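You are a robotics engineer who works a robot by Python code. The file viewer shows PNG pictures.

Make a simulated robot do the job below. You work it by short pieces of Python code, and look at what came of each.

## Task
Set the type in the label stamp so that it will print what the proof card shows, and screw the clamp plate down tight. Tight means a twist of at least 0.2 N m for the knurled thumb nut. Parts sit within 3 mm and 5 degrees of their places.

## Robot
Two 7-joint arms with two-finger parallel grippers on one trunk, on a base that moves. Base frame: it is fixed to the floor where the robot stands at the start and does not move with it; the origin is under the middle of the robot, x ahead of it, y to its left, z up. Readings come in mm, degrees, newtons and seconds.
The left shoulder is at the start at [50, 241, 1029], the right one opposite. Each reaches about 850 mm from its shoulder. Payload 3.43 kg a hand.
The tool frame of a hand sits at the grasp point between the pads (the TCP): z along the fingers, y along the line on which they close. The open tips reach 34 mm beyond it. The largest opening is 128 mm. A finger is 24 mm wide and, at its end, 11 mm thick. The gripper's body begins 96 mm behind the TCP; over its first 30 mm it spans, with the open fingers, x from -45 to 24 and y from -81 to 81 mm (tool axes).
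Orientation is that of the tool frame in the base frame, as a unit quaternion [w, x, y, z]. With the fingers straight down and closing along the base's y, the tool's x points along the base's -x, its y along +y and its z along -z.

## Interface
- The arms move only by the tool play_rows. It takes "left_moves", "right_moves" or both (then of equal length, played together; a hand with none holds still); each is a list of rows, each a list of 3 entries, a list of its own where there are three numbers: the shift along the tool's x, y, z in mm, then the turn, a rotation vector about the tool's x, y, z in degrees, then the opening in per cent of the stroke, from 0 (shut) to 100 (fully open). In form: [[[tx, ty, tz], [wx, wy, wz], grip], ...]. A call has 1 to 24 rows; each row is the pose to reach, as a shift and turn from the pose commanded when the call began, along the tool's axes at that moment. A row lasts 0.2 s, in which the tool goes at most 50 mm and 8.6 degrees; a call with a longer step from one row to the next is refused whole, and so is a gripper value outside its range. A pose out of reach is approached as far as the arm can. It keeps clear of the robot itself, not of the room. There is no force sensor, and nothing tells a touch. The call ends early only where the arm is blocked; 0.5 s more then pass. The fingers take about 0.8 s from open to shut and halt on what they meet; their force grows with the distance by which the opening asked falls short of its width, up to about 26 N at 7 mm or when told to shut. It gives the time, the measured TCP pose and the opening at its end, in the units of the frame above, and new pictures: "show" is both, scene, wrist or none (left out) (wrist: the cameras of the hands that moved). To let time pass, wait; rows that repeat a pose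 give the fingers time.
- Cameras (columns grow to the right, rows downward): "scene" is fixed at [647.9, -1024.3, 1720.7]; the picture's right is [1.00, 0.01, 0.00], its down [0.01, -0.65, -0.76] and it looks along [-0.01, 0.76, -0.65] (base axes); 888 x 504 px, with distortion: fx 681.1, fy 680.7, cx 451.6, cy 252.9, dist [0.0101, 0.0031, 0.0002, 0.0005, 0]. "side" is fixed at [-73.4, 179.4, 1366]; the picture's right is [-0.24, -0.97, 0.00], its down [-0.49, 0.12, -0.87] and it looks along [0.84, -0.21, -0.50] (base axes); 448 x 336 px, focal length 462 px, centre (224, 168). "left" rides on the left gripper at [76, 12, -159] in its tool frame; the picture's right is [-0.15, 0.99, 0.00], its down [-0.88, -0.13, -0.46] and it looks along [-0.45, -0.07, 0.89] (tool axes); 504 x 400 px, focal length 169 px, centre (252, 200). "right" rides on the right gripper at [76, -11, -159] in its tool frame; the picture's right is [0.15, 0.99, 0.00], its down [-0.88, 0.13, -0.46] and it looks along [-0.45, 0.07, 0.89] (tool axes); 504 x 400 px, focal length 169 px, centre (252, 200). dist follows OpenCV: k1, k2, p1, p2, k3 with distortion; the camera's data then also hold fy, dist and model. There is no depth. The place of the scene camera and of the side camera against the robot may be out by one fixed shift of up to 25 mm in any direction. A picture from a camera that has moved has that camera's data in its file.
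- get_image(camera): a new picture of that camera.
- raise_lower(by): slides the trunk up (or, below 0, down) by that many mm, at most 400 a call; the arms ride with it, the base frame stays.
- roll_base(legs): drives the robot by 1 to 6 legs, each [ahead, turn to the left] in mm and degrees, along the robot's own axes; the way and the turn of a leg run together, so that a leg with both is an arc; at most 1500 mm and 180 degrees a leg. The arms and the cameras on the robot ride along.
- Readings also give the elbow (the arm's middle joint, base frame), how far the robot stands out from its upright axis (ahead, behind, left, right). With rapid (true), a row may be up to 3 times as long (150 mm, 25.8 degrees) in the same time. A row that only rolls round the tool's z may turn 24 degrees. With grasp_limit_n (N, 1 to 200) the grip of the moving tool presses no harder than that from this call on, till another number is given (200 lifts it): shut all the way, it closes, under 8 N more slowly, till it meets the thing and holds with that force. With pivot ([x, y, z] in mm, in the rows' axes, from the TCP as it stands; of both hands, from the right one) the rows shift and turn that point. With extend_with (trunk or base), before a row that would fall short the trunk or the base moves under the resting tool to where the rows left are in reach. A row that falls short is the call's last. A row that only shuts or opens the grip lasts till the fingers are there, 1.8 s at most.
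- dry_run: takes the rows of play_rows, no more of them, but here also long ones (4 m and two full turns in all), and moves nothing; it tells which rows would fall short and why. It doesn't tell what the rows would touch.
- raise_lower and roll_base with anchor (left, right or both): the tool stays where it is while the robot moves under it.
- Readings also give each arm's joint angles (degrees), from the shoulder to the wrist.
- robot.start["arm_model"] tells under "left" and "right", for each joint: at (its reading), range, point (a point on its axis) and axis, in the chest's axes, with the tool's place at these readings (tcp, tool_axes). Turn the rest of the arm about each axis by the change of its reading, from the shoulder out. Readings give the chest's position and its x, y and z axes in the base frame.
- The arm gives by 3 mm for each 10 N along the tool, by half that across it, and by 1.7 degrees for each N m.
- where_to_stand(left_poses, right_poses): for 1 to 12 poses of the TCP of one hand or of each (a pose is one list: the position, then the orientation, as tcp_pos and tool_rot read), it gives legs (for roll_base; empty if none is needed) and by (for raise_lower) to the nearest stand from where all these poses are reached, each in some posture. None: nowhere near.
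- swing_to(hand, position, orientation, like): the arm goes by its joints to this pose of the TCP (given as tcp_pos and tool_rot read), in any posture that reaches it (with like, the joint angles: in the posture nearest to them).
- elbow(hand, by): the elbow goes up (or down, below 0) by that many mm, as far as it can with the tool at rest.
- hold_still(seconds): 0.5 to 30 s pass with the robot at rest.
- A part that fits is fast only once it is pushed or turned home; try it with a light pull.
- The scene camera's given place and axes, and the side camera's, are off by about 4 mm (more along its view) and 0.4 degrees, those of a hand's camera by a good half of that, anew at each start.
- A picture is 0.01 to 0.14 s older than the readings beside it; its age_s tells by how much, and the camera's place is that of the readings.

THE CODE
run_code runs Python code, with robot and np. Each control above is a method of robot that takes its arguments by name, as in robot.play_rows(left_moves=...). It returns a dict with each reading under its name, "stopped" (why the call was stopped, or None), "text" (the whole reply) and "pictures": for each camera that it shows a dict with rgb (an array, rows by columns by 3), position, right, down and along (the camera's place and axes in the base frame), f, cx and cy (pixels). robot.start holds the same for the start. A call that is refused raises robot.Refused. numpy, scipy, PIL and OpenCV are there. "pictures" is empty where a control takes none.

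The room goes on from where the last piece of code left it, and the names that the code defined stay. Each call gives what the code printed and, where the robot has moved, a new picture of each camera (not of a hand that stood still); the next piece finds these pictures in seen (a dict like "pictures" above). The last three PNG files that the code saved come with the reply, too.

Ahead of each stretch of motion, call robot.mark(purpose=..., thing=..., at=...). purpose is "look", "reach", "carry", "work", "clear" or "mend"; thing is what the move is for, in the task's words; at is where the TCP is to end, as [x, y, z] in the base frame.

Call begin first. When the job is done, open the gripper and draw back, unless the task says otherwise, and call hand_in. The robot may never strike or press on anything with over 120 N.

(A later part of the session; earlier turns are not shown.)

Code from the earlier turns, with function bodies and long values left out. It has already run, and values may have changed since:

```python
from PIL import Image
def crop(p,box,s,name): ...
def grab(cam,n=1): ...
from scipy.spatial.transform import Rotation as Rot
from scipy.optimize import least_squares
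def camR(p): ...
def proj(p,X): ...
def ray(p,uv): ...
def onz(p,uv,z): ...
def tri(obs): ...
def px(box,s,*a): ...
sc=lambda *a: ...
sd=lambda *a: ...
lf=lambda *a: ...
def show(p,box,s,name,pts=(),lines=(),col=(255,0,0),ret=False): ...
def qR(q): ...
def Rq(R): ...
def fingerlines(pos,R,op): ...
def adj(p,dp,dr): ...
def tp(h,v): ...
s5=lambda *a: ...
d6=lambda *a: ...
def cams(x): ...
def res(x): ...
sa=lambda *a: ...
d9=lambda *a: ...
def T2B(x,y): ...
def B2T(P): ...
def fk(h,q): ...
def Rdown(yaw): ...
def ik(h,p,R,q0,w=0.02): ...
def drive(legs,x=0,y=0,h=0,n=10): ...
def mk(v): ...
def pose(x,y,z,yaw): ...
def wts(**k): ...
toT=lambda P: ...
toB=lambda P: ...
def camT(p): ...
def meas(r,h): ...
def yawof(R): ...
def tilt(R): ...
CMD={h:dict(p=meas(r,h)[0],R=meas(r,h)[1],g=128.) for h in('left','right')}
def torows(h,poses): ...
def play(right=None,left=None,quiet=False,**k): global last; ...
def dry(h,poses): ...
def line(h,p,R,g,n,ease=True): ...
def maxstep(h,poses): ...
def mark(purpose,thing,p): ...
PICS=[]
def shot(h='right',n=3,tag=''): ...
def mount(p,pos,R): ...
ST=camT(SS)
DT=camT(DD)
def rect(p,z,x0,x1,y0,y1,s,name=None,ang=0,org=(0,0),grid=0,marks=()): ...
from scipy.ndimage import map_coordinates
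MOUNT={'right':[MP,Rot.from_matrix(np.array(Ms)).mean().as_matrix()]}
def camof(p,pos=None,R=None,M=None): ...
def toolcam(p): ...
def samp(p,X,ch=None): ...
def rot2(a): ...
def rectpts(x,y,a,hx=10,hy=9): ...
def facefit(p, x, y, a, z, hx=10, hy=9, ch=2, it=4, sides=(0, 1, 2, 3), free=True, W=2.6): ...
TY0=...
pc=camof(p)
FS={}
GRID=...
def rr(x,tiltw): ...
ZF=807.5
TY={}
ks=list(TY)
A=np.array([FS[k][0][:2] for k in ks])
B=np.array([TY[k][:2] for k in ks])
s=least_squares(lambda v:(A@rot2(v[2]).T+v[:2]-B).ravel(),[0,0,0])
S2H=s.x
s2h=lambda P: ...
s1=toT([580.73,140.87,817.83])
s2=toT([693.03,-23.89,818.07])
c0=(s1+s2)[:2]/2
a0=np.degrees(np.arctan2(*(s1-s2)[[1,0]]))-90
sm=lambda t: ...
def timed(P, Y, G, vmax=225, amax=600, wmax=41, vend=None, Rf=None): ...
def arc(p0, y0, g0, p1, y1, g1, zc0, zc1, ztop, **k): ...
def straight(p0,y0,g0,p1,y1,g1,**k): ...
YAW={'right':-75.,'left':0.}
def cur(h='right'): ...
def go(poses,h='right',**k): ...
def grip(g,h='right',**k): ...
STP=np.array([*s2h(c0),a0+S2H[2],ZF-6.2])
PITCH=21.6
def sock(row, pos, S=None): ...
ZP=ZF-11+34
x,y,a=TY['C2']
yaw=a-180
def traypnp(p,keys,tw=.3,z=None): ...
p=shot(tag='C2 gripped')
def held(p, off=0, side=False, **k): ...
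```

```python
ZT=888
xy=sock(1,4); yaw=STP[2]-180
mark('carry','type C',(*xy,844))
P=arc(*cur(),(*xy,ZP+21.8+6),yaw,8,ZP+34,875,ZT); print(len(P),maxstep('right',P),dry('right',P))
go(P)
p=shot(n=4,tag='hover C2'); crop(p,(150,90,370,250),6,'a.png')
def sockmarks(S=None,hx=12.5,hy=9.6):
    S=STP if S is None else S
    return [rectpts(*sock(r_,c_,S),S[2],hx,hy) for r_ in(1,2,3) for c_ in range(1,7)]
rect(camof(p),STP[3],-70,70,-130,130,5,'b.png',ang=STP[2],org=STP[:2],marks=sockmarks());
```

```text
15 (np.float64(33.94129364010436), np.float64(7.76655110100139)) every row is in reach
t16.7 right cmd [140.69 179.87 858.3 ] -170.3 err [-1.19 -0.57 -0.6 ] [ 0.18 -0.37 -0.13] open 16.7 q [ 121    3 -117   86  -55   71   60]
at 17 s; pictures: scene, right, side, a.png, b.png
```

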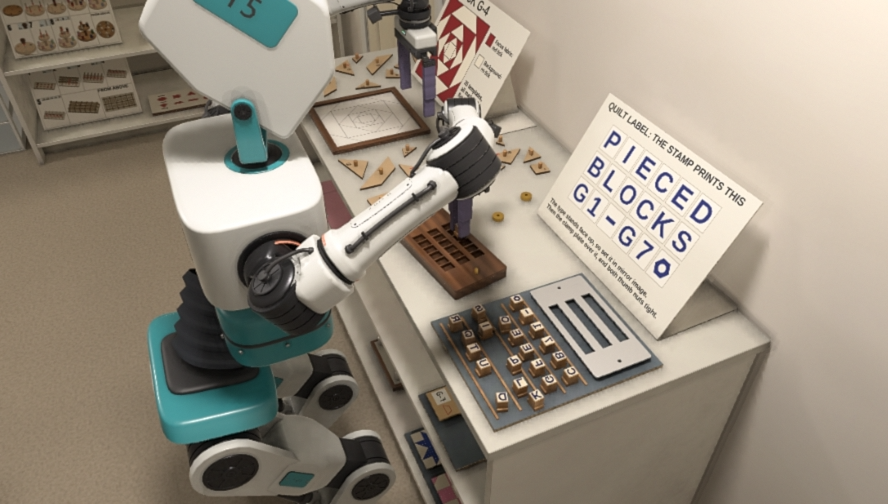

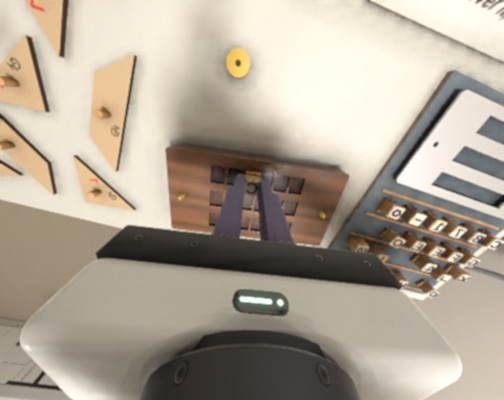

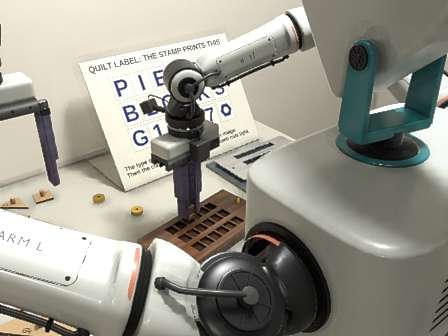

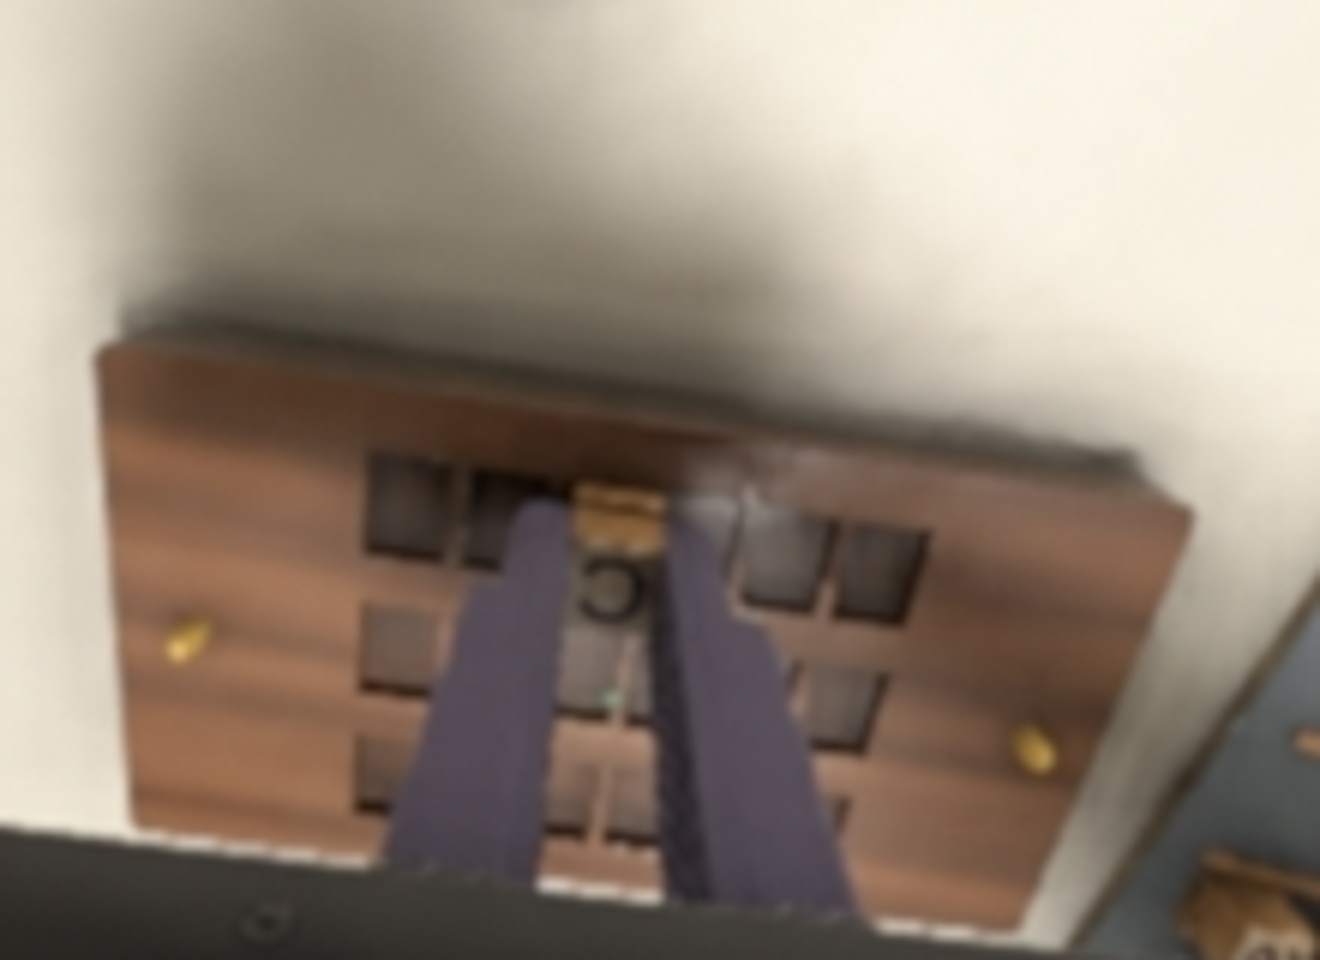

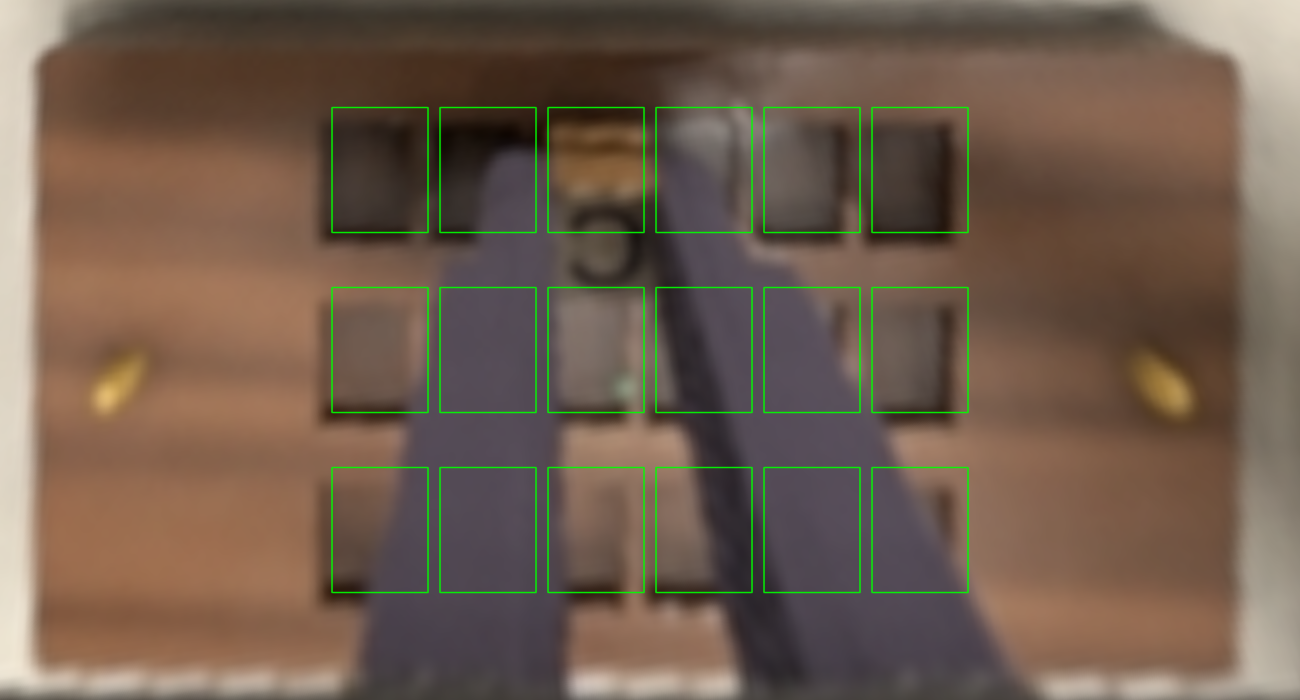

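```python
from scipy.ndimage import spline_filter
def prep(p,ch=(.5,.3,.2),log=False):
    img=p['rgb'].astype(np.float32)@np.array(ch,np.float32)
    if log: img=60*np.log(img+10)
    return spline_filter(img,3)
def edge(p,img,X,N,pol,W=2.5,avg=None,thr=.3):
    # X (n,3) points, N (n,3) normals; returns offset along N of the edge with dI/dN of sign pol
    ts=np.arange(-W,W+.01,.1); Q=X[:,None]+ts[None,:,None]*N[:,None]
    I=0
    for a in ([0] if avg is None else(-1,0,1)):
        uv=proj(p,Q+(0 if avg is None else a*avg[:,None]))-.5
        I=I+map_coordinates(img,[uv[...,1],uv[...,0]],order=3,prefilter=False,mode='nearest')
    I=I/(1 if avg is None else 3)
    G=np.gradient(I,axis=1)*np.reshape(pol,(-1,1)); d=np.zeros(len(X)); m=np.zeros(len(X))
    for i,g in enumerate(G):
        j=g.argmax(); m[i]=g[j]*10
        if j<2 or j>len(ts)-3 or g[j]<=0: m[i]=0; continue
        h=g-.6*g[j]; a=j;b=j
        while a>0 and h[a-1]>0:a-=1
        while b<len(ts)-1 and h[b+1]>0:b+=1
        d[i]=(h[a:b+1]*ts[a:b+1]).sum()/h[a:b+1].sum()
    return d,m
def hidden(p,X,op,margin=1.5,heldpc=True):
    # is X hidden by the fingers, the piece in them or the gripper body?
    pos,R=p['cmd']['p'],p['cmd']['R']; c=MOUNT[p['hand']][0]; L=(X-pos)@R; bad=np.zeros(len(X),bool)
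    for z in np.r_[np.linspace(-96,34,66),np.linspace(36,52,9)]:
        Q=c+(L-c)*((z-c[2])/(L[:,2]-c[2]))[:,None]; ok=L[:,2]>z
        if z<=34:
            th=11 if z>8 else 16
            bad|=ok&(np.abs(Q[:,0])<13+margin)&(np.abs(Q[:,1])>op/2-margin)&(np.abs(Q[:,1])<op/2+th+margin)
        if heldpc and z>=22: bad|=ok&(np.abs(Q[:,0])<15+margin)&(np.abs(Q[:,1])<13+margin)
    uv=proj(toolcam(p),L); sg=1 if p['hand']=='right' else -1
    bad|=uv[:,1]>(238+sg*(uv[:,0]-252)*.087)
    bad|=(uv[:,0]<3)|(uv[:,0]>501)|(uv[:,1]<3)
    return bad
pc=camof(p); img=prep(pc)
S=STP.copy(); S[:2]+=rot2(S[2])@np.array([-2.3,2.5])
def L2W(S,Q,dz=0): Q=np.atleast_2d(Q); return np.c_[S[:2]+Q@rot2(S[2]).T,np.full(len(Q),S[3]+dz)]
def D2W(S,N): N=np.atleast_2d(N); return np.c_[N@rot2(S[2]).T,np.zeros(len(N))]
for r_ in(1,2,3):
  for c_ in range(1,7):
    cx_,cy_=36*(2-r_),PITCH*(c_-3.5); out=[]
    for n,h,l in[((1,0),12.4,6),((-1,0),12.4,6),((0,1),9.5,9),((0,-1),9.5,9)]:
        n=np.array(n,float); t=np.array([-n[1],n[0]]); Q=np.array([cx_,cy_])+n*h+np.linspace(-l,l,7)[:,None]*t
        X=L2W(S,Q); ok=~hidden(pc,X,17)
        d,m=edge(pc,img,X,D2W(S,np.tile(n,(7,1))),1,W=2); ok&=m>3
        out.append('%6.2f(%2d)'%(np.median(d[ok])+h,np.median(m[ok])) if ok.sum()>2 else '     -    ')
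    print(r_,c_,*out)
for n,h,l in[((1,0),61,110),((-1,0),61,110),((0,1),120,52),((0,-1),120,52)]:
    n=np.array(n,float); t=np.array([-n[1],n[0]]); Q=n*h+np.linspace(-l,l,12)[:,None]*t
    X=L2W(S,Q); d,m=edge(pc,prep(pc,(0,.3,.7)),X,D2W(S,np.tile(n,(12,1))),1,W=3); print(n,np.where(hidden(pc,X,17)|(m<2),np.nan,d+h))
im=rect(toolcam(p),ZP-ZF,-20,30,-25,25,18,None,grid=5); Image.fromarray(np.clip(im*1.6,0,255).astype(np.uint8)).save('a.png')
Sx=ST|{'rgb':grab('scene',4)['rgb']}; Dx=DT|{'rgb':grab('side',4)['rgb']}
show(Sx,(430,195,500,265),12,'b.png'); show(Dx,(155,180,225,250),12,'c.png')
```

```text
1 1  11.81(12)  12.56(24)   8.95(14)   9.02(18)
1 2  12.16( 8)      -          -       9.54(11)
1 3      -          -          -       9.80(14)
1 4      -          -          -          -    
1 5  11.71(10)      -       8.29( 9)      -    
1 6  12.13( 7)  12.20(23)   9.64(18)   9.04( 5)
2 1  11.74( 4)      -          -       9.26(20)
2 2      -          -          -          -    
2 3      -          -       9.72(11)      -    
2 4      -      12.60(31)      -       8.73(12)
2 5      -          -          -          -    
2 6  11.60( 7)  12.32(27)   9.84(17)      -    
3 1      -          -          -          -    
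3 2      -          -          -          -    
3 3      -      12.67(27)   9.47( 8)      -    
3 4  11.46( 6)      -          -       8.71(10)
3 5      -          -          -          -    
3 6  11.50( 6)      -      10.07(16)      -    
[1. 0.] [  nan   nan 58.75   nan 58.58 62.35 62.09 61.93 62.04 62.02 62.46 62.6 ]
[-1.  0.] [62.03 61.74 62.16   nan   nan   nan 62.31   nan   nan   nan   nan   nan]
[0. 1.] [120.2  120.72 120.42 120.65 120.71 120.76 120.73 120.8  120.72 121.03 120.76 120.92]
[ 0. -1.] [120.23 120.21 120.59 120.44 120.25 120.62 120.64 120.53 120.7  120.76 120.78 120.88]
at 17 s; pictures: a.png, b.png, c.png
```

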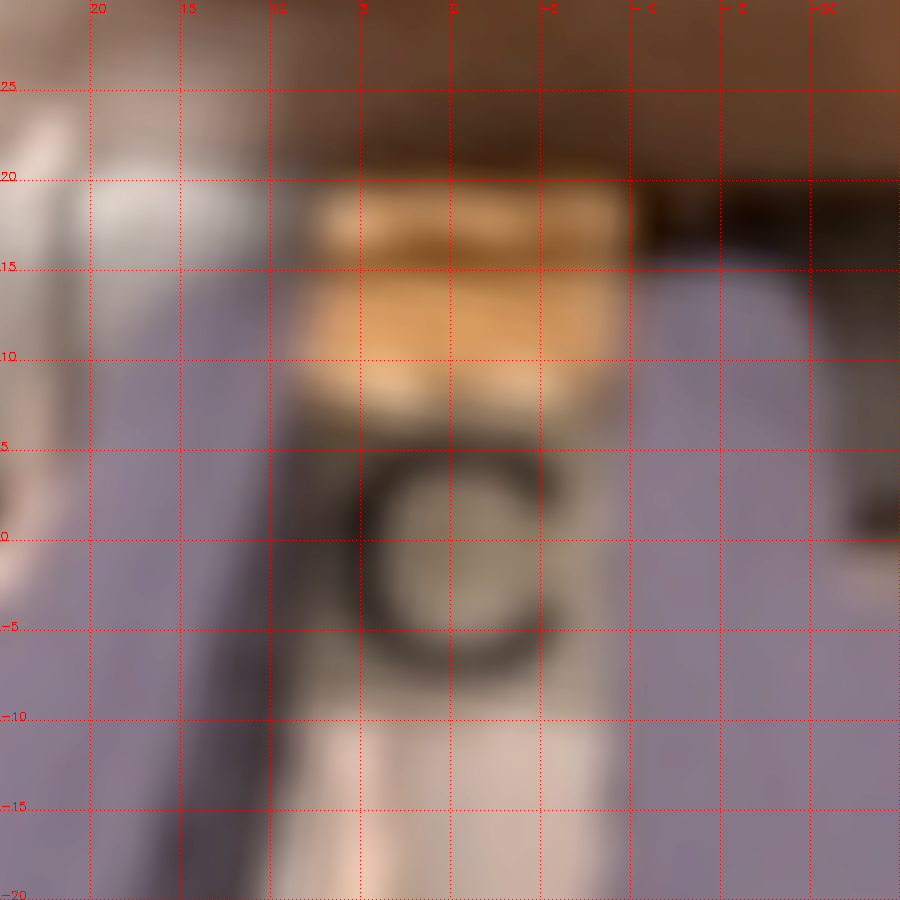

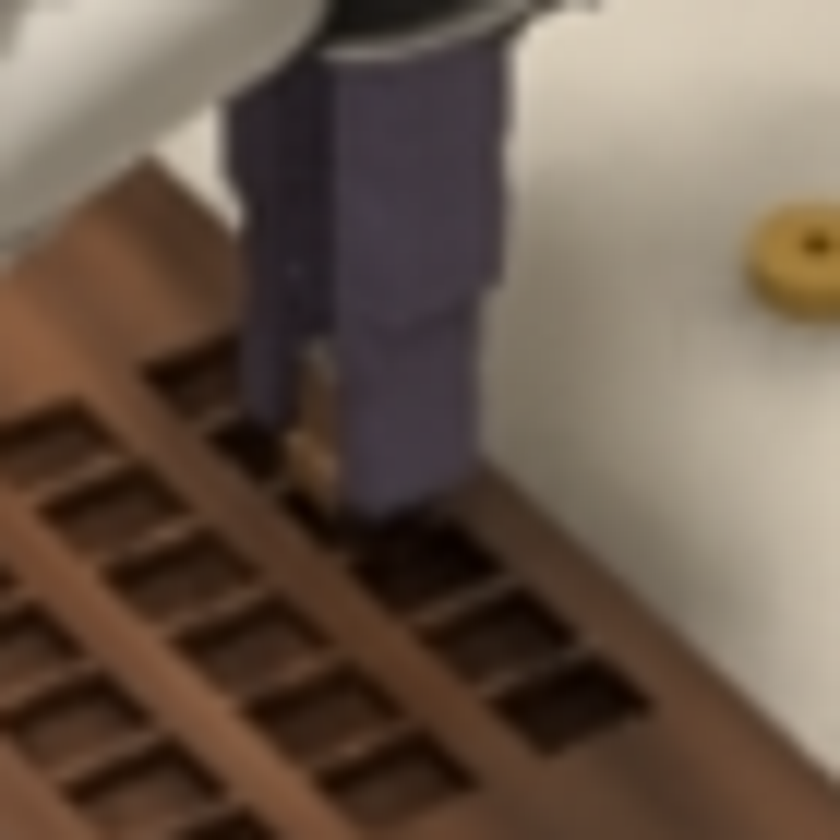

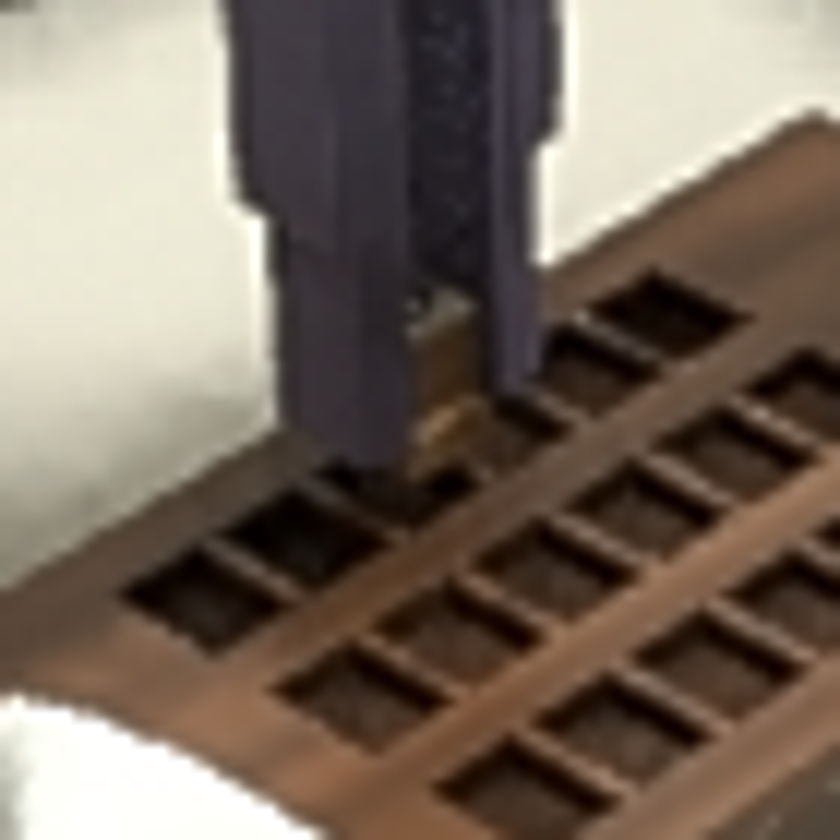

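```python
def stamp_edges(dim,socks=True,skip=()):
    # dim: hx,hy of block, pitch y, pitch x, socket hx, hy ; returns Q,N,pol,kind
    E=[]
    for n,h,l,k,m in[((1,0),dim[0],112,0,28),((-1,0),dim[0],112,1,28),((0,1),dim[1],54,2,18),((0,-1),dim[1],54,3,18)]:
        n=np.array(n,float); t=np.array([-n[1],n[0]])
        for s_ in np.linspace(-l,l,m): E.append([*(n*h+s_*t),*n,k,0,0])
    if socks:
      for r_ in(1,2,3):
        for c_ in range(1,7):
            if (r_,c_) in skip: continue
            c=np.array([dim[3]*(2-r_),dim[2]*(c_-3.5)])
            for n,h,l,k in[((1,0),dim[4],6,4),((-1,0),dim[4],6,5),((0,1),dim[5],9,6),((0,-1),dim[5],9,7)]:
                n=np.array(n,float); t=np.array([-n[1],n[0]])
                for s_ in np.linspace(-l,l,4): E.append([*(c+n*h+s_*t),*n,k,r_,c_])
    return np.array(E)
DIM=np.array([61.5,120,21.6,36,12.3,9.5])
def survey(pc,S,op=None,W=3):
    E=stamp_edges(DIM); X=L2W(S,E[:,:2]); N=D2W(S,E[:,2:4]); T=np.cross([0,0,1],N)
    d,m=edge(pc,prep(pc),X,N,1,W=W,avg=T*1.5); ok=m>3
    if op: ok&=~hidden(pc,X,op)
    for k in range(8):
        s=ok&(E[:,4]==k)
        if s.sum()<4: continue
        along=(E[s,:2]*np.abs(E[s,2:4])).sum(1); sg=E[s,2:4].sum(1); pos=along+sg*d[s]; lat=(E[s,:2]*np.abs(E[s,3:1:-1])).sum(1)
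        A=np.c_[np.ones(s.sum()),lat]
        if k>=4: A=np.c_[A,(2-E[s,5]) if k<6 else E[s,6]-3.5]
        f=least_squares(lambda v:A@v-pos,np.linalg.lstsq(A,pos,rcond=None)[0],loss='soft_l1',f_scale=.2)
        print(['+x','-x','+y','-y','s+x','s-x','s+y','s-y'][k],s.sum(),'pos %.2f ang %.2f'%(f.x[0],np.degrees(f.x[1])),'pitch %.3f'%f.x[2] if k>=4 else '','rms %.2f'%np.std(f.fun))
Sf=np.array([*c0,a0,805.5])
print('scene');survey(ST,Sf,W=3.5); print('side');survey(DT,Sf,W=3.5); print('hand');survey(pc,S,17,2.2)
```

```text
scene
+x 28 pos 61.87 ang -0.11  rms 0.14
+y 18 pos 120.32 ang -0.23  rms 0.23
s+x 72 pos 11.76 ang -0.12 pitch 35.995 rms 0.18
s-x 72 pos -12.18 ang -0.02 pitch 35.977 rms 0.24
s+y 72 pos 9.40 ang -0.14 pitch 21.550 rms 0.28
s-y 72 pos -7.45 ang -0.09 pitch 21.633 rms 0.34
side
+x 28 pos 62.07 ang 0.26  rms 0.21
-x 12 pos -58.71 ang 0.20  rms 0.09
+y 5 pos 117.01 ang -0.08  rms 2.45
-y 18 pos -118.75 ang 0.32  rms 0.23
s+x 72 pos 12.01 ang 0.23 pitch 35.893 rms 0.22
s-x 72 pos -11.65 ang 0.14 pitch 35.829 rms 0.30
s+y 72 pos 9.11 ang 0.00 pitch 21.472 rms 0.21
s-y 72 pos -8.35 ang 0.06 pitch 21.391 rms 0.19
hand
+x 9 pos 61.87 ang 0.02  rms 0.20
-x 10 pos -62.14 ang 0.24  rms 0.21
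+y 18 pos 120.75 ang -0.25  rms 0.13
-y 18 pos -120.57 ang -0.27  rms 0.11
s+x 27 pos 11.67 ang 0.02 pitch 36.171 rms 0.23
s-x 21 pos -12.53 ang 0.21 pitch 36.100 rms 0.13
s+y 27 pos 9.39 ang -0.37 pitch 21.747 rms 0.49
s-y 26 pos -8.93 ang -0.49 pitch 21.670 rms 0.37
at 17 s; pictures: none, as the robot has not moved
```

```python
PITCH=21.55; DIM=np.array([61.7,120.0,PITCH,36,12.05,9.1])
PLACED={}
def stampfit(p,S,op=17,verbose=True,zw=1.5,extra=None):
    pc=camof(p); img=prep(pc); S=np.array(S,float); z0=S[3]
    E=stamp_edges(DIM,skip=PLACED)
    for W in(4,2.2,1.8):
        X=L2W(S,E[:,:2]); N=D2W(S,E[:,2:4]); T=np.cross([0,0,1],N)
        d,m=edge(pc,img,X,N,1,W=min(W,2.5) if W<4 else W,avg=T*1.5); ok=(m>4)&~hidden(pc,X,op)
        cam=pc['position']; inside=((cam-X)*N).sum(1)   # >0: camera is on the outer side of this edge
        ok&=np.where(E[:,4]<4,inside<-3,True)
        if W==4: ok&=(E[:,4]<6)
        for (r_,c_) in PLACED:   # hidden by set pieces
            for dz in(5,10,15,21):
                Q=X+(cam-X)*(dz/(cam[2]-S[3])); Lc=(Q[:,:2]-sock(r_,c_,S))@rot2(S[2]); ok&=~((np.abs(Lc[:,0])<13)&(np.abs(Lc[:,1])<12))
        bias=np.where((E[:,4]>=4),np.where(inside<0,.3,-.3)*np.clip(np.abs(inside)/40,0,1),0)
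        uv=proj(pc,X+N*(d-bias)[:,None]); w=np.where(E[:,4]<4,1,.6)*np.clip(m/15,.3,1)
        def rr(v):
            Y=onz(pc,uv[ok],v[3]); Lc=(Y[:,:2]-v[:2])@rot2(v[2])
            return np.r_[((Lc-E[ok,:2])*E[ok,2:4]).sum(1)*w[ok]/.15,(v[3]-z0)/zw]
        s=least_squares(rr,S,loss='soft_l1' if W>2 else 'cauchy'); S=s.x
    if verbose: print('stamp',S,'n',[int((ok&(E[:,4]==k)).sum()) for k in range(8)],'mad %.2f'%(np.median(np.abs(s.fun))*.15),'sd',np.sqrt(np.diag(np.linalg.inv(s.jac.T@s.jac))))
    return S
S=stampfit(p,S)
HELD=dict(x=-.3,y=.1,zb=50.0)
def target(S,rc,yaw,gap):
    R=Rdown(yaw); o=R@np.array([HELD['x'],HELD['y'],0]); return np.array([*(sock(*rc,S)-o[:2]),S[3]+HELD['zb']+gap])
yaw=S[2]-180; t=target(S,(1,4),yaw,2); print(t-CMD['right']['p'])
go([(t,Rdown(yaw),8)])
p=shot(n=4,tag='hover2 C2'); S2=stampfit(p,S); print(target(S2,(1,4),S2[2]-180,2)-CMD['right']['p'])
rect(camof(p),S2[3],-70,70,-130,130,5,'b.png',ang=S2[2],org=S2[:2],marks=sockmarks(S2,12.3,9.4));
```

```text
stamp [104.76 165.55   9.5  802.46] n [0, 10, 18, 18, 26, 21, 25, 24] mad 0.09 sd [0.06 0.04 0.05 0.07]
[-1.92  2.39 -3.84]
t17.3 right cmd [138.77 182.26 854.46] -170.5 err [-0.96 -0.42 -0.16] [ 0.18 -0.37  0.09] open 16.7 q [ 121    3 -117   86  -56   70   60]
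stamp [104.6  165.23   9.16 802.29] n [0, 0, 18, 18, 26, 23, 27, 26] mad 0.10 sd [0.07 0.04 0.05 0.07]
[-0.06 -0.52 -0.17]
at 17 s; pictures: scene, right, side, b.png
```

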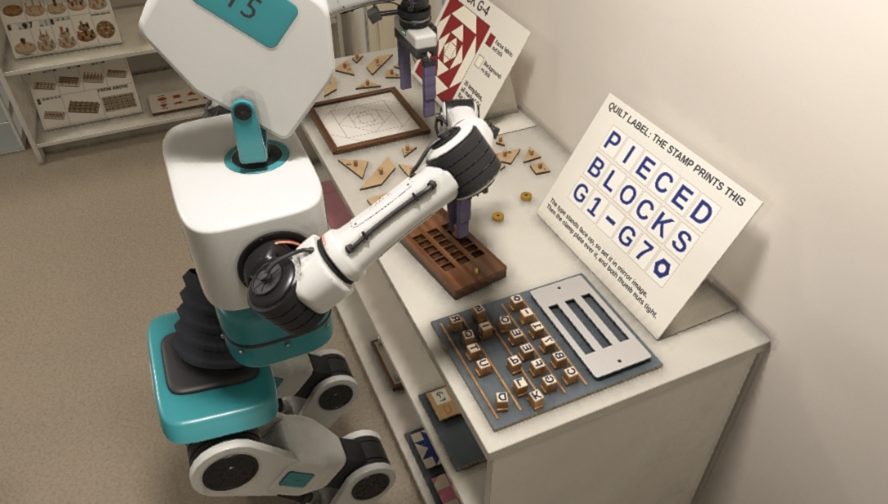

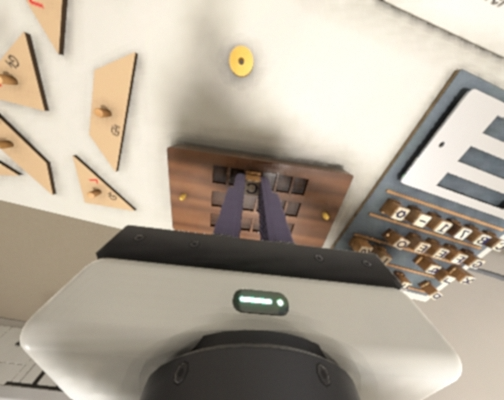

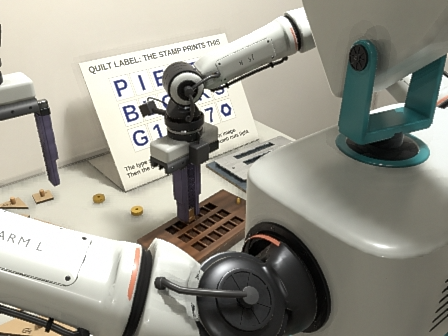

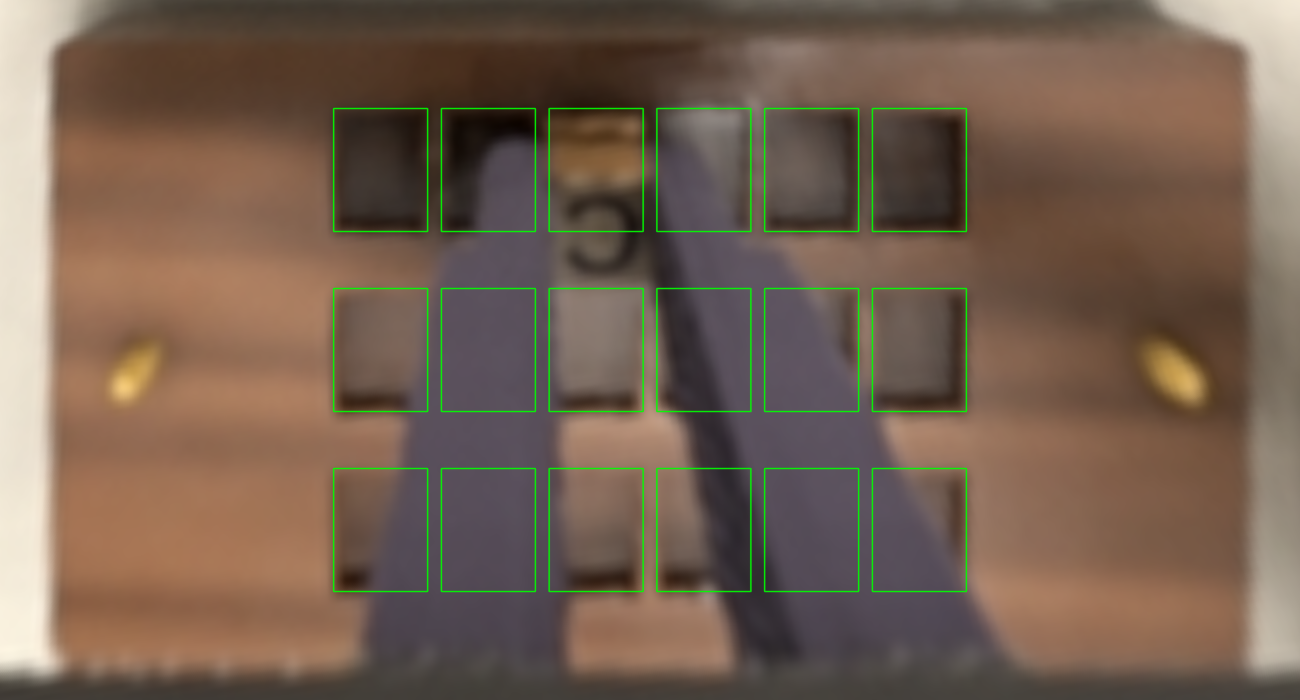

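```python
t=target(S2,(1,4),S2[2]-180,1.5); t2=t-[0,0,4.5]
go([(t,Rdown(yaw),8),(t2,Rdown(yaw),8)])
p=shot(n=4,tag='in C2'); S3=stampfit(p,S2); print(target(S3,(1,4),S3[2]-180,0)-CMD['right']['p'])
def heldview(ps,name):
    ims=[np.clip(rect(toolcam(q),22.1,-20,30,-22,22,10,None,grid=5)*1.6,0,255).astype(np.uint8) for q in ps]; Image.fromarray(np.hstack(ims)).save(name)
heldview(PICS[-3:],'a.png')
```

```text
t18.0 right cmd [138.71 181.74 849.29] -170.5 err [-0.38  0.29 -0.69] [ 0.18 -0.37  0.09] open 16.7 q [ 120    3 -117   86  -56   70   60]
stamp [104.22 164.61   9.19 801.83] n [0, 0, 18, 17, 25, 23, 28, 27] mad 0.09 sd [0.07 0.04 0.05 0.08]
[-0.39 -0.61  2.54]
at 18 s; pictures: scene, right, side, a.png
```

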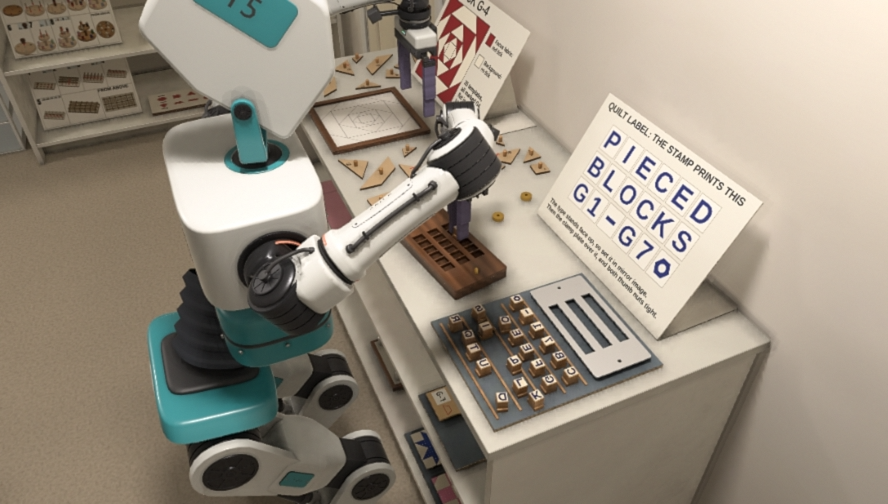

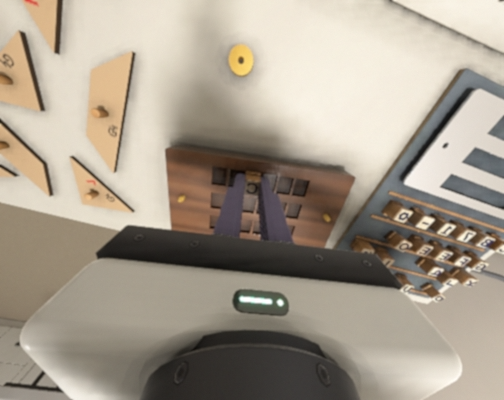

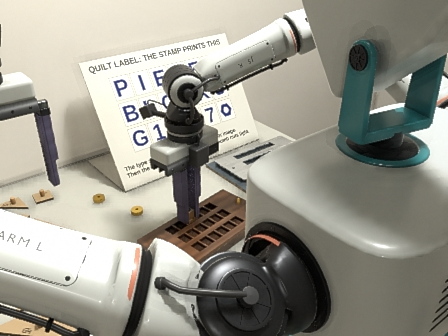

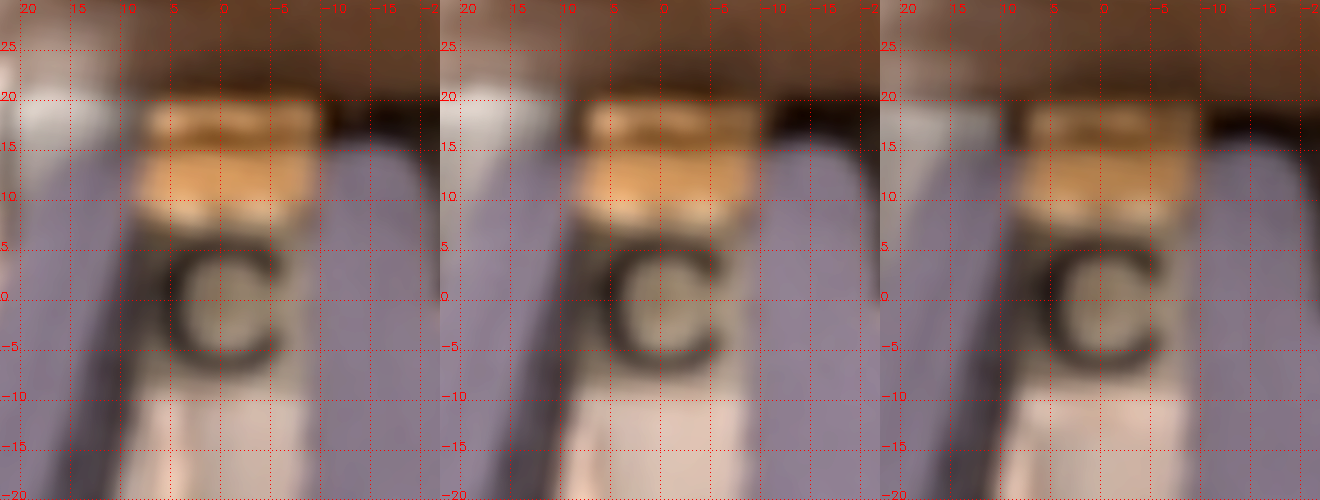

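```python
t3=CMD['right']['p']+[-.3,-.3,-5]
go([(t3,Rdown(yaw),8)])
p=shot(n=4,tag='in2 C2'); S4=stampfit(p,S3); print(target(S4,(1,4),S4[2]-180,0)-CMD['right']['p'])
heldview(PICS[-3:],'a.png')
Dx=DT|{'rgb':grab('side',4)['rgb']}; show(Dx,(155,180,225,250),12,'c.png')
```

```text
t18.8 right cmd [138.41 181.44 844.29] -170.5 err [-0.33 -1.16 -0.59] [ 0.11 -0.02  0.23] open 16.7 q [ 120    3 -118   86  -56   69   60]
stamp [104.21 165.04   9.13 802.92] n [0, 0, 18, 16, 21, 22, 27, 28] mad 0.10 sd [0.07 0.04 0.05 0.08]
[-0.08  0.1   8.62]
at 19 s; pictures: scene, right, side, a.png, c.png
```

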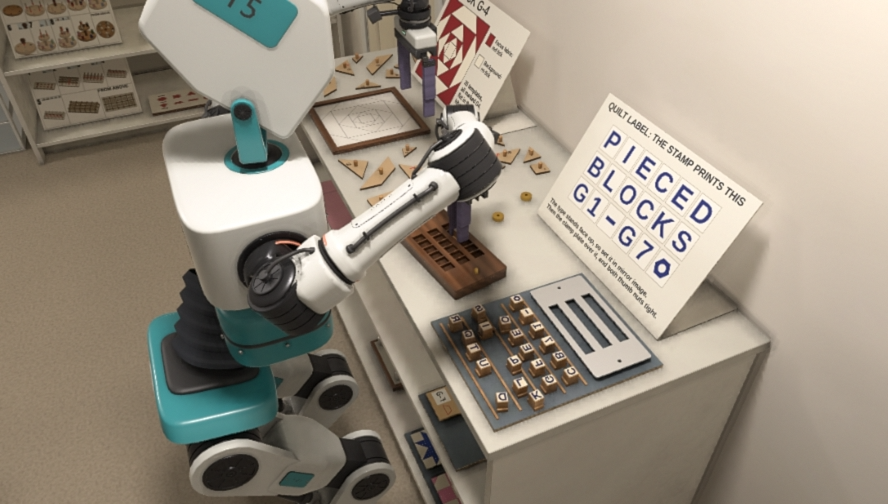

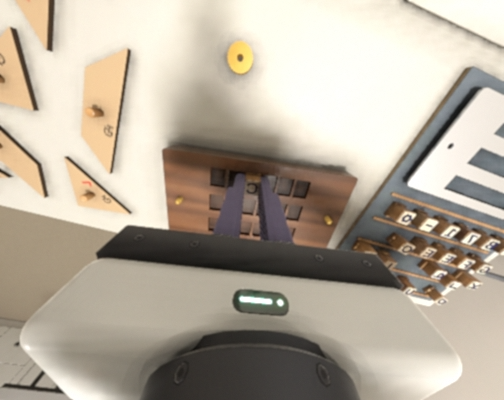

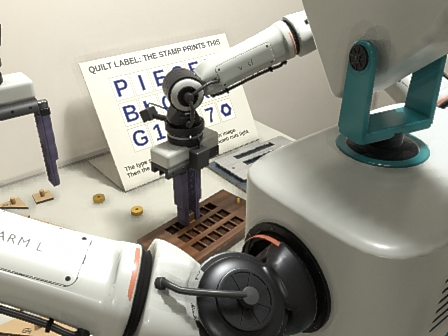

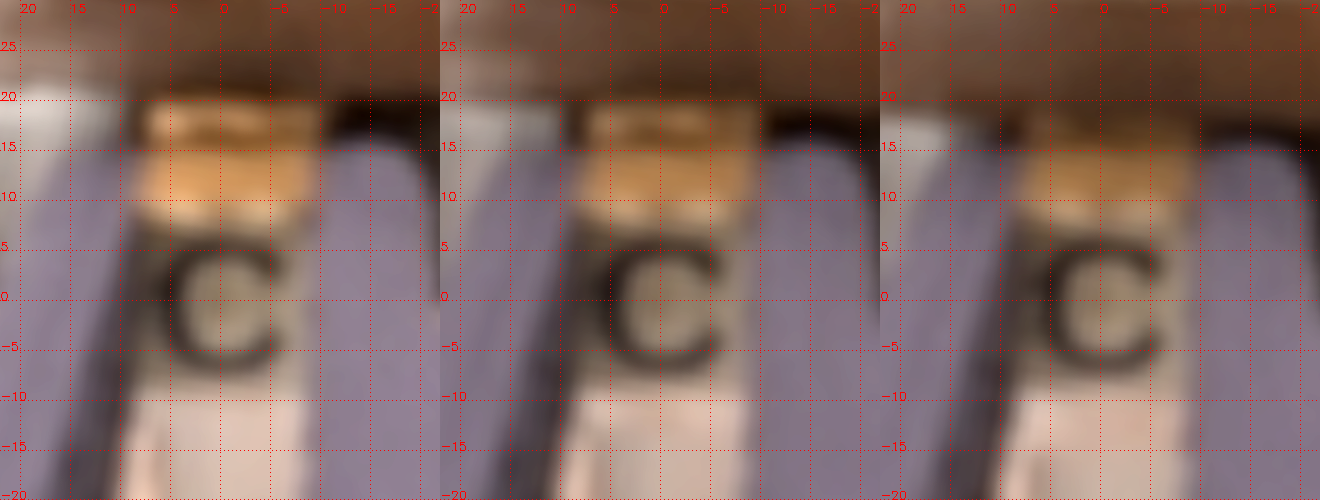

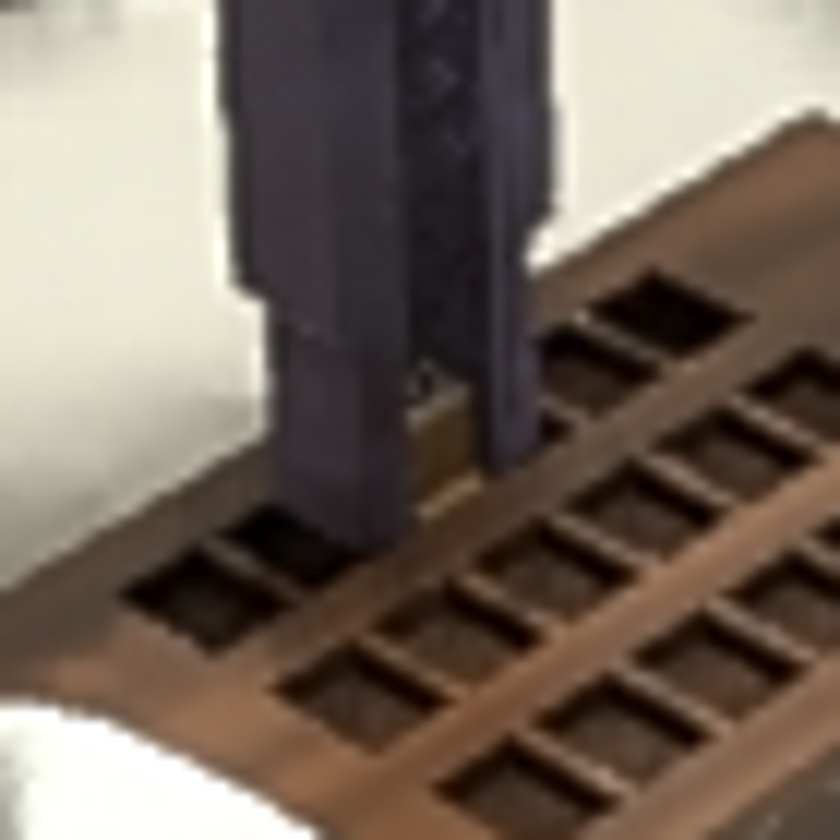

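```python
go([(CMD['right']['p']+[0,0,-1.8],Rdown(yaw),8)])
p=shot(n=3,tag='in3 C2'); S5=stampfit(p,S4); print(target(S5,(1,4),S5[2]-180,0)-CMD['right']['p'])
mark('clear','type C',CMD['right']['p'])
grip(25)
p=shot(n=3,tag='rel C2'); S5=stampfit(p,S4,op=25); print(target(S5,(1,4),S5[2]-180,0)-CMD['right']['p'])
heldview(PICS[-3:],'a.png')
Dx=DT|{'rgb':grab('side',4)['rgb']}; show(Dx,(155,180,225,250),12,'c.png')
```

```text
t19.3 right cmd [138.41 181.44 842.49] -170.5 err [-0.28 -1.29  0.71] [ 0.11 -0.02 -0.02] open 16.7 q [ 120    3 -118   86  -56   69   60]
stamp [104.25 165.14   9.42 801.4 ] n [0, 0, 18, 17, 20, 22, 28, 27] mad 0.11 sd [0.08 0.04 0.05 0.09]
[-0.13  0.36  8.91]
t20.1 right cmd [138.41 181.44 842.49] -170.5 err [-0.02 -0.97  0.31] [ 0.11 -0.02 -0.02] open 25.1 q [ 120    3 -118   86  -56   69   60]
stamp [104.26 165.16   9.41 802.09] n [0, 0, 18, 16, 17, 23, 32, 23] mad 0.11 sd [0.08 0.04 0.06 0.08]
[-0.12  0.38  9.6 ]
at 20 s; pictures: scene, right, side, a.png, c.png
```

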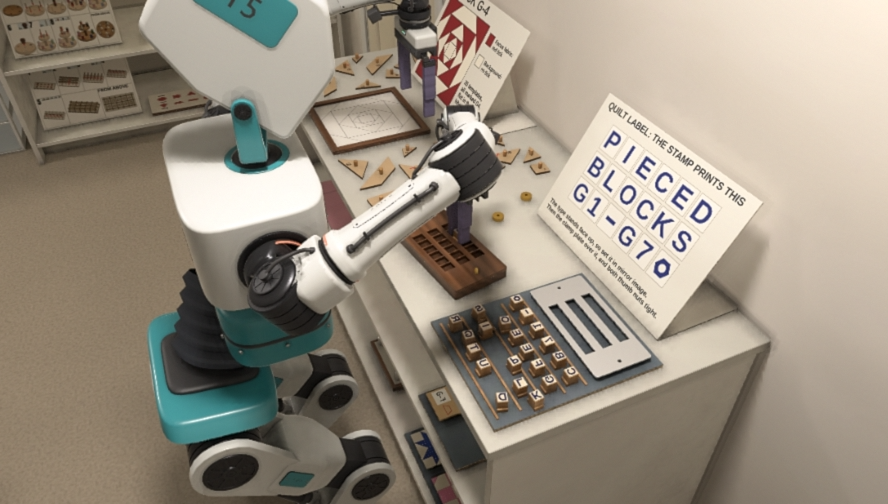

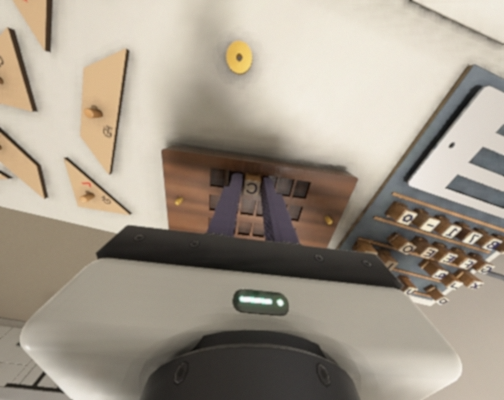

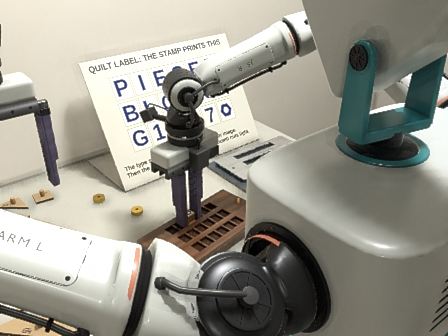

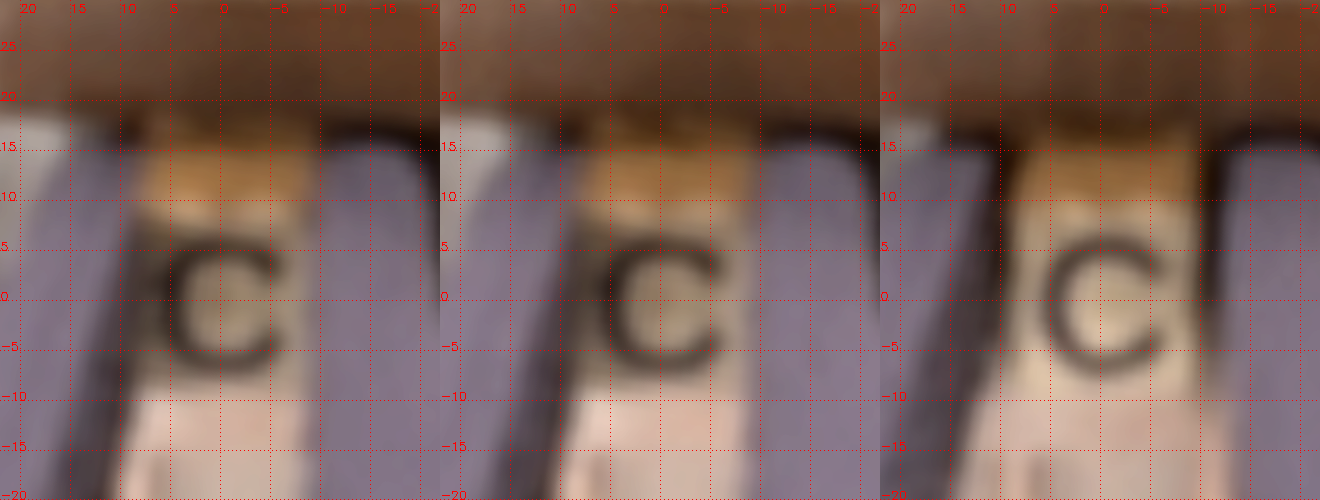

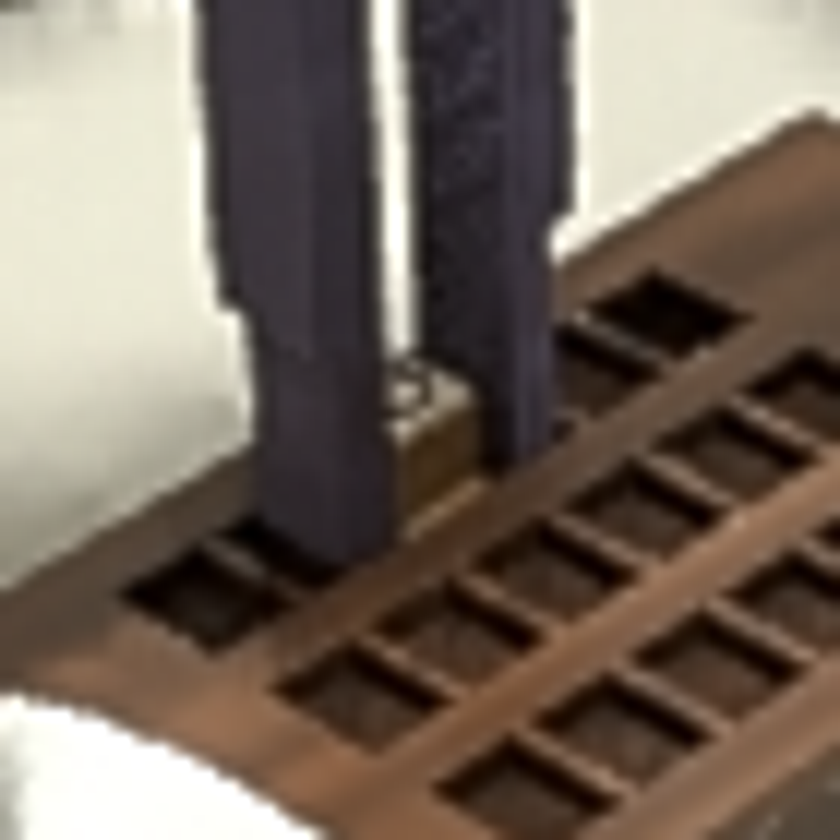

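```python
PLACED[(1,4)]='C2'; GONE={'C2'}
STAMP={'far':S2.copy()}
def trayfit(p,op,excl=()):
    pc=camof(p); obs={}
    for k in TY:
        if k in GONE or k in excl: continue
        X=np.c_[rectpts(*TY[k],11,10.5),np.full(4,ZF)]
        if hidden(pc,np.vstack([X,X.mean(0)]),op,margin=1,heldpc=False).any(): continue
        try: v,e=facefit(pc,*TY[k],ZF,hx=9.5)
        except Exception: continue
        if e<.35: obs[k]=proj(pc,[v[0],v[1],ZF])
    mp,mR=p['meas']; dR=np.degrees(Rot.from_matrix(mR@p['cmd']['R'].T).as_rotvec()); dz=mp[2]-p['cmd']['p'][2]
    def rr(x):
        q=camof(p,p['cmd']['p']+x[:3],Rot.from_rotvec(np.radians(x[3:6])).as_matrix()@p['cmd']['R'])
        return np.concatenate([(proj(q,[*TY[k][:2],ZF])-uv)/.15 for k,uv in obs.items()]+[(x[3:6]-dR)/.25,[(x[2]-dz+.9)/.8],x[:2]/3])
    s=least_squares(rr,np.zeros(6),loss='soft_l1'); return s.x,len(obs)
def reach(k,off,yaw,op=25.):
    x,y,a=TY[k]; R=Rdown(yaw); t=np.array([x,y,ZP])-R@np.array([off,0,0])+PICKADJ.get(int(round(yaw/90)),np.zeros(3))
    mark('reach','type '+NAME(k),t)
    P=arc(*cur(),t,yaw,op,868,853,878,vend=350); ms=maxstep('right',P); assert ms[0]<50 and ms[1]<8.6,ms
    go(P); return lookpick(k,off,yaw,op)
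def lookpick(k,off,yaw,op):
    global HELD
    p=shot(tag='at '+k); x,y,a=TY[k]; side=abs(((a-yaw)+90)%180-90)<45
    d,n=trayfit(p,op,[k]); pos=p['cmd']['p']+d[:3]; R=Rot.from_rotvec(np.radians(d[3:])).as_matrix()@p['cmd']['R']
    m=R.T@(np.array([x,y,ZF])-pos)
    hx,hy=(9.5,9) if side else (9,9.5)
    v,e=facefit(toolcam(p),m[0],m[1],0,m[2],hx=hx,hy=hy,W=2.2)
    print(k,'hand off',d,n,'| map',m,'| seen',v,'%.2f'%e)
    HELD=dict(k=k,x=(m[0]+v[0])/2 if abs(m[0]-v[0])<.8 else m[0],y=.1,zf=m[2],zb=m[2]+27.9,ym=m[1],side=side,d=d)
    return p
NAME=lambda k:{'hex':'hexagon','-':'dash','1':'1','7':'7'}.get(k,k[0])
PICKADJ={}
print(trayfit(PICS[1],26,['C2']),trayfit(PICS[0],26,['C2']))
p=reach('E1',3,TY['E1'][2]-90)
crop(p,(200,130,320,250),7,'a.png')
```

```text
(array([ 0.17,  0.65, -0.64, -0.22, -0.  ,  0.33]), 15) (array([ 0.23, -0.25,  0.13,  0.13,  0.16,  0.03]), 16)
t23.3 right cmd [ 118.17 -114.53  830.5 ] -89.7 err [1.85 1.95 0.1 ] [ 0.16 -0.03  0.14] open 25.1 q [ 120   56 -119  113  -76   80  -39]
E1 hand off [ 0.76  3.21  0.45 -0.29 -0.09  0.45] 9 | map [-0.08 -0.82 23.45] | seen [-0.33 -0.78  0.44  9.22  9.38] 0.12
at 23 s; pictures: scene, right, side, a.png
```

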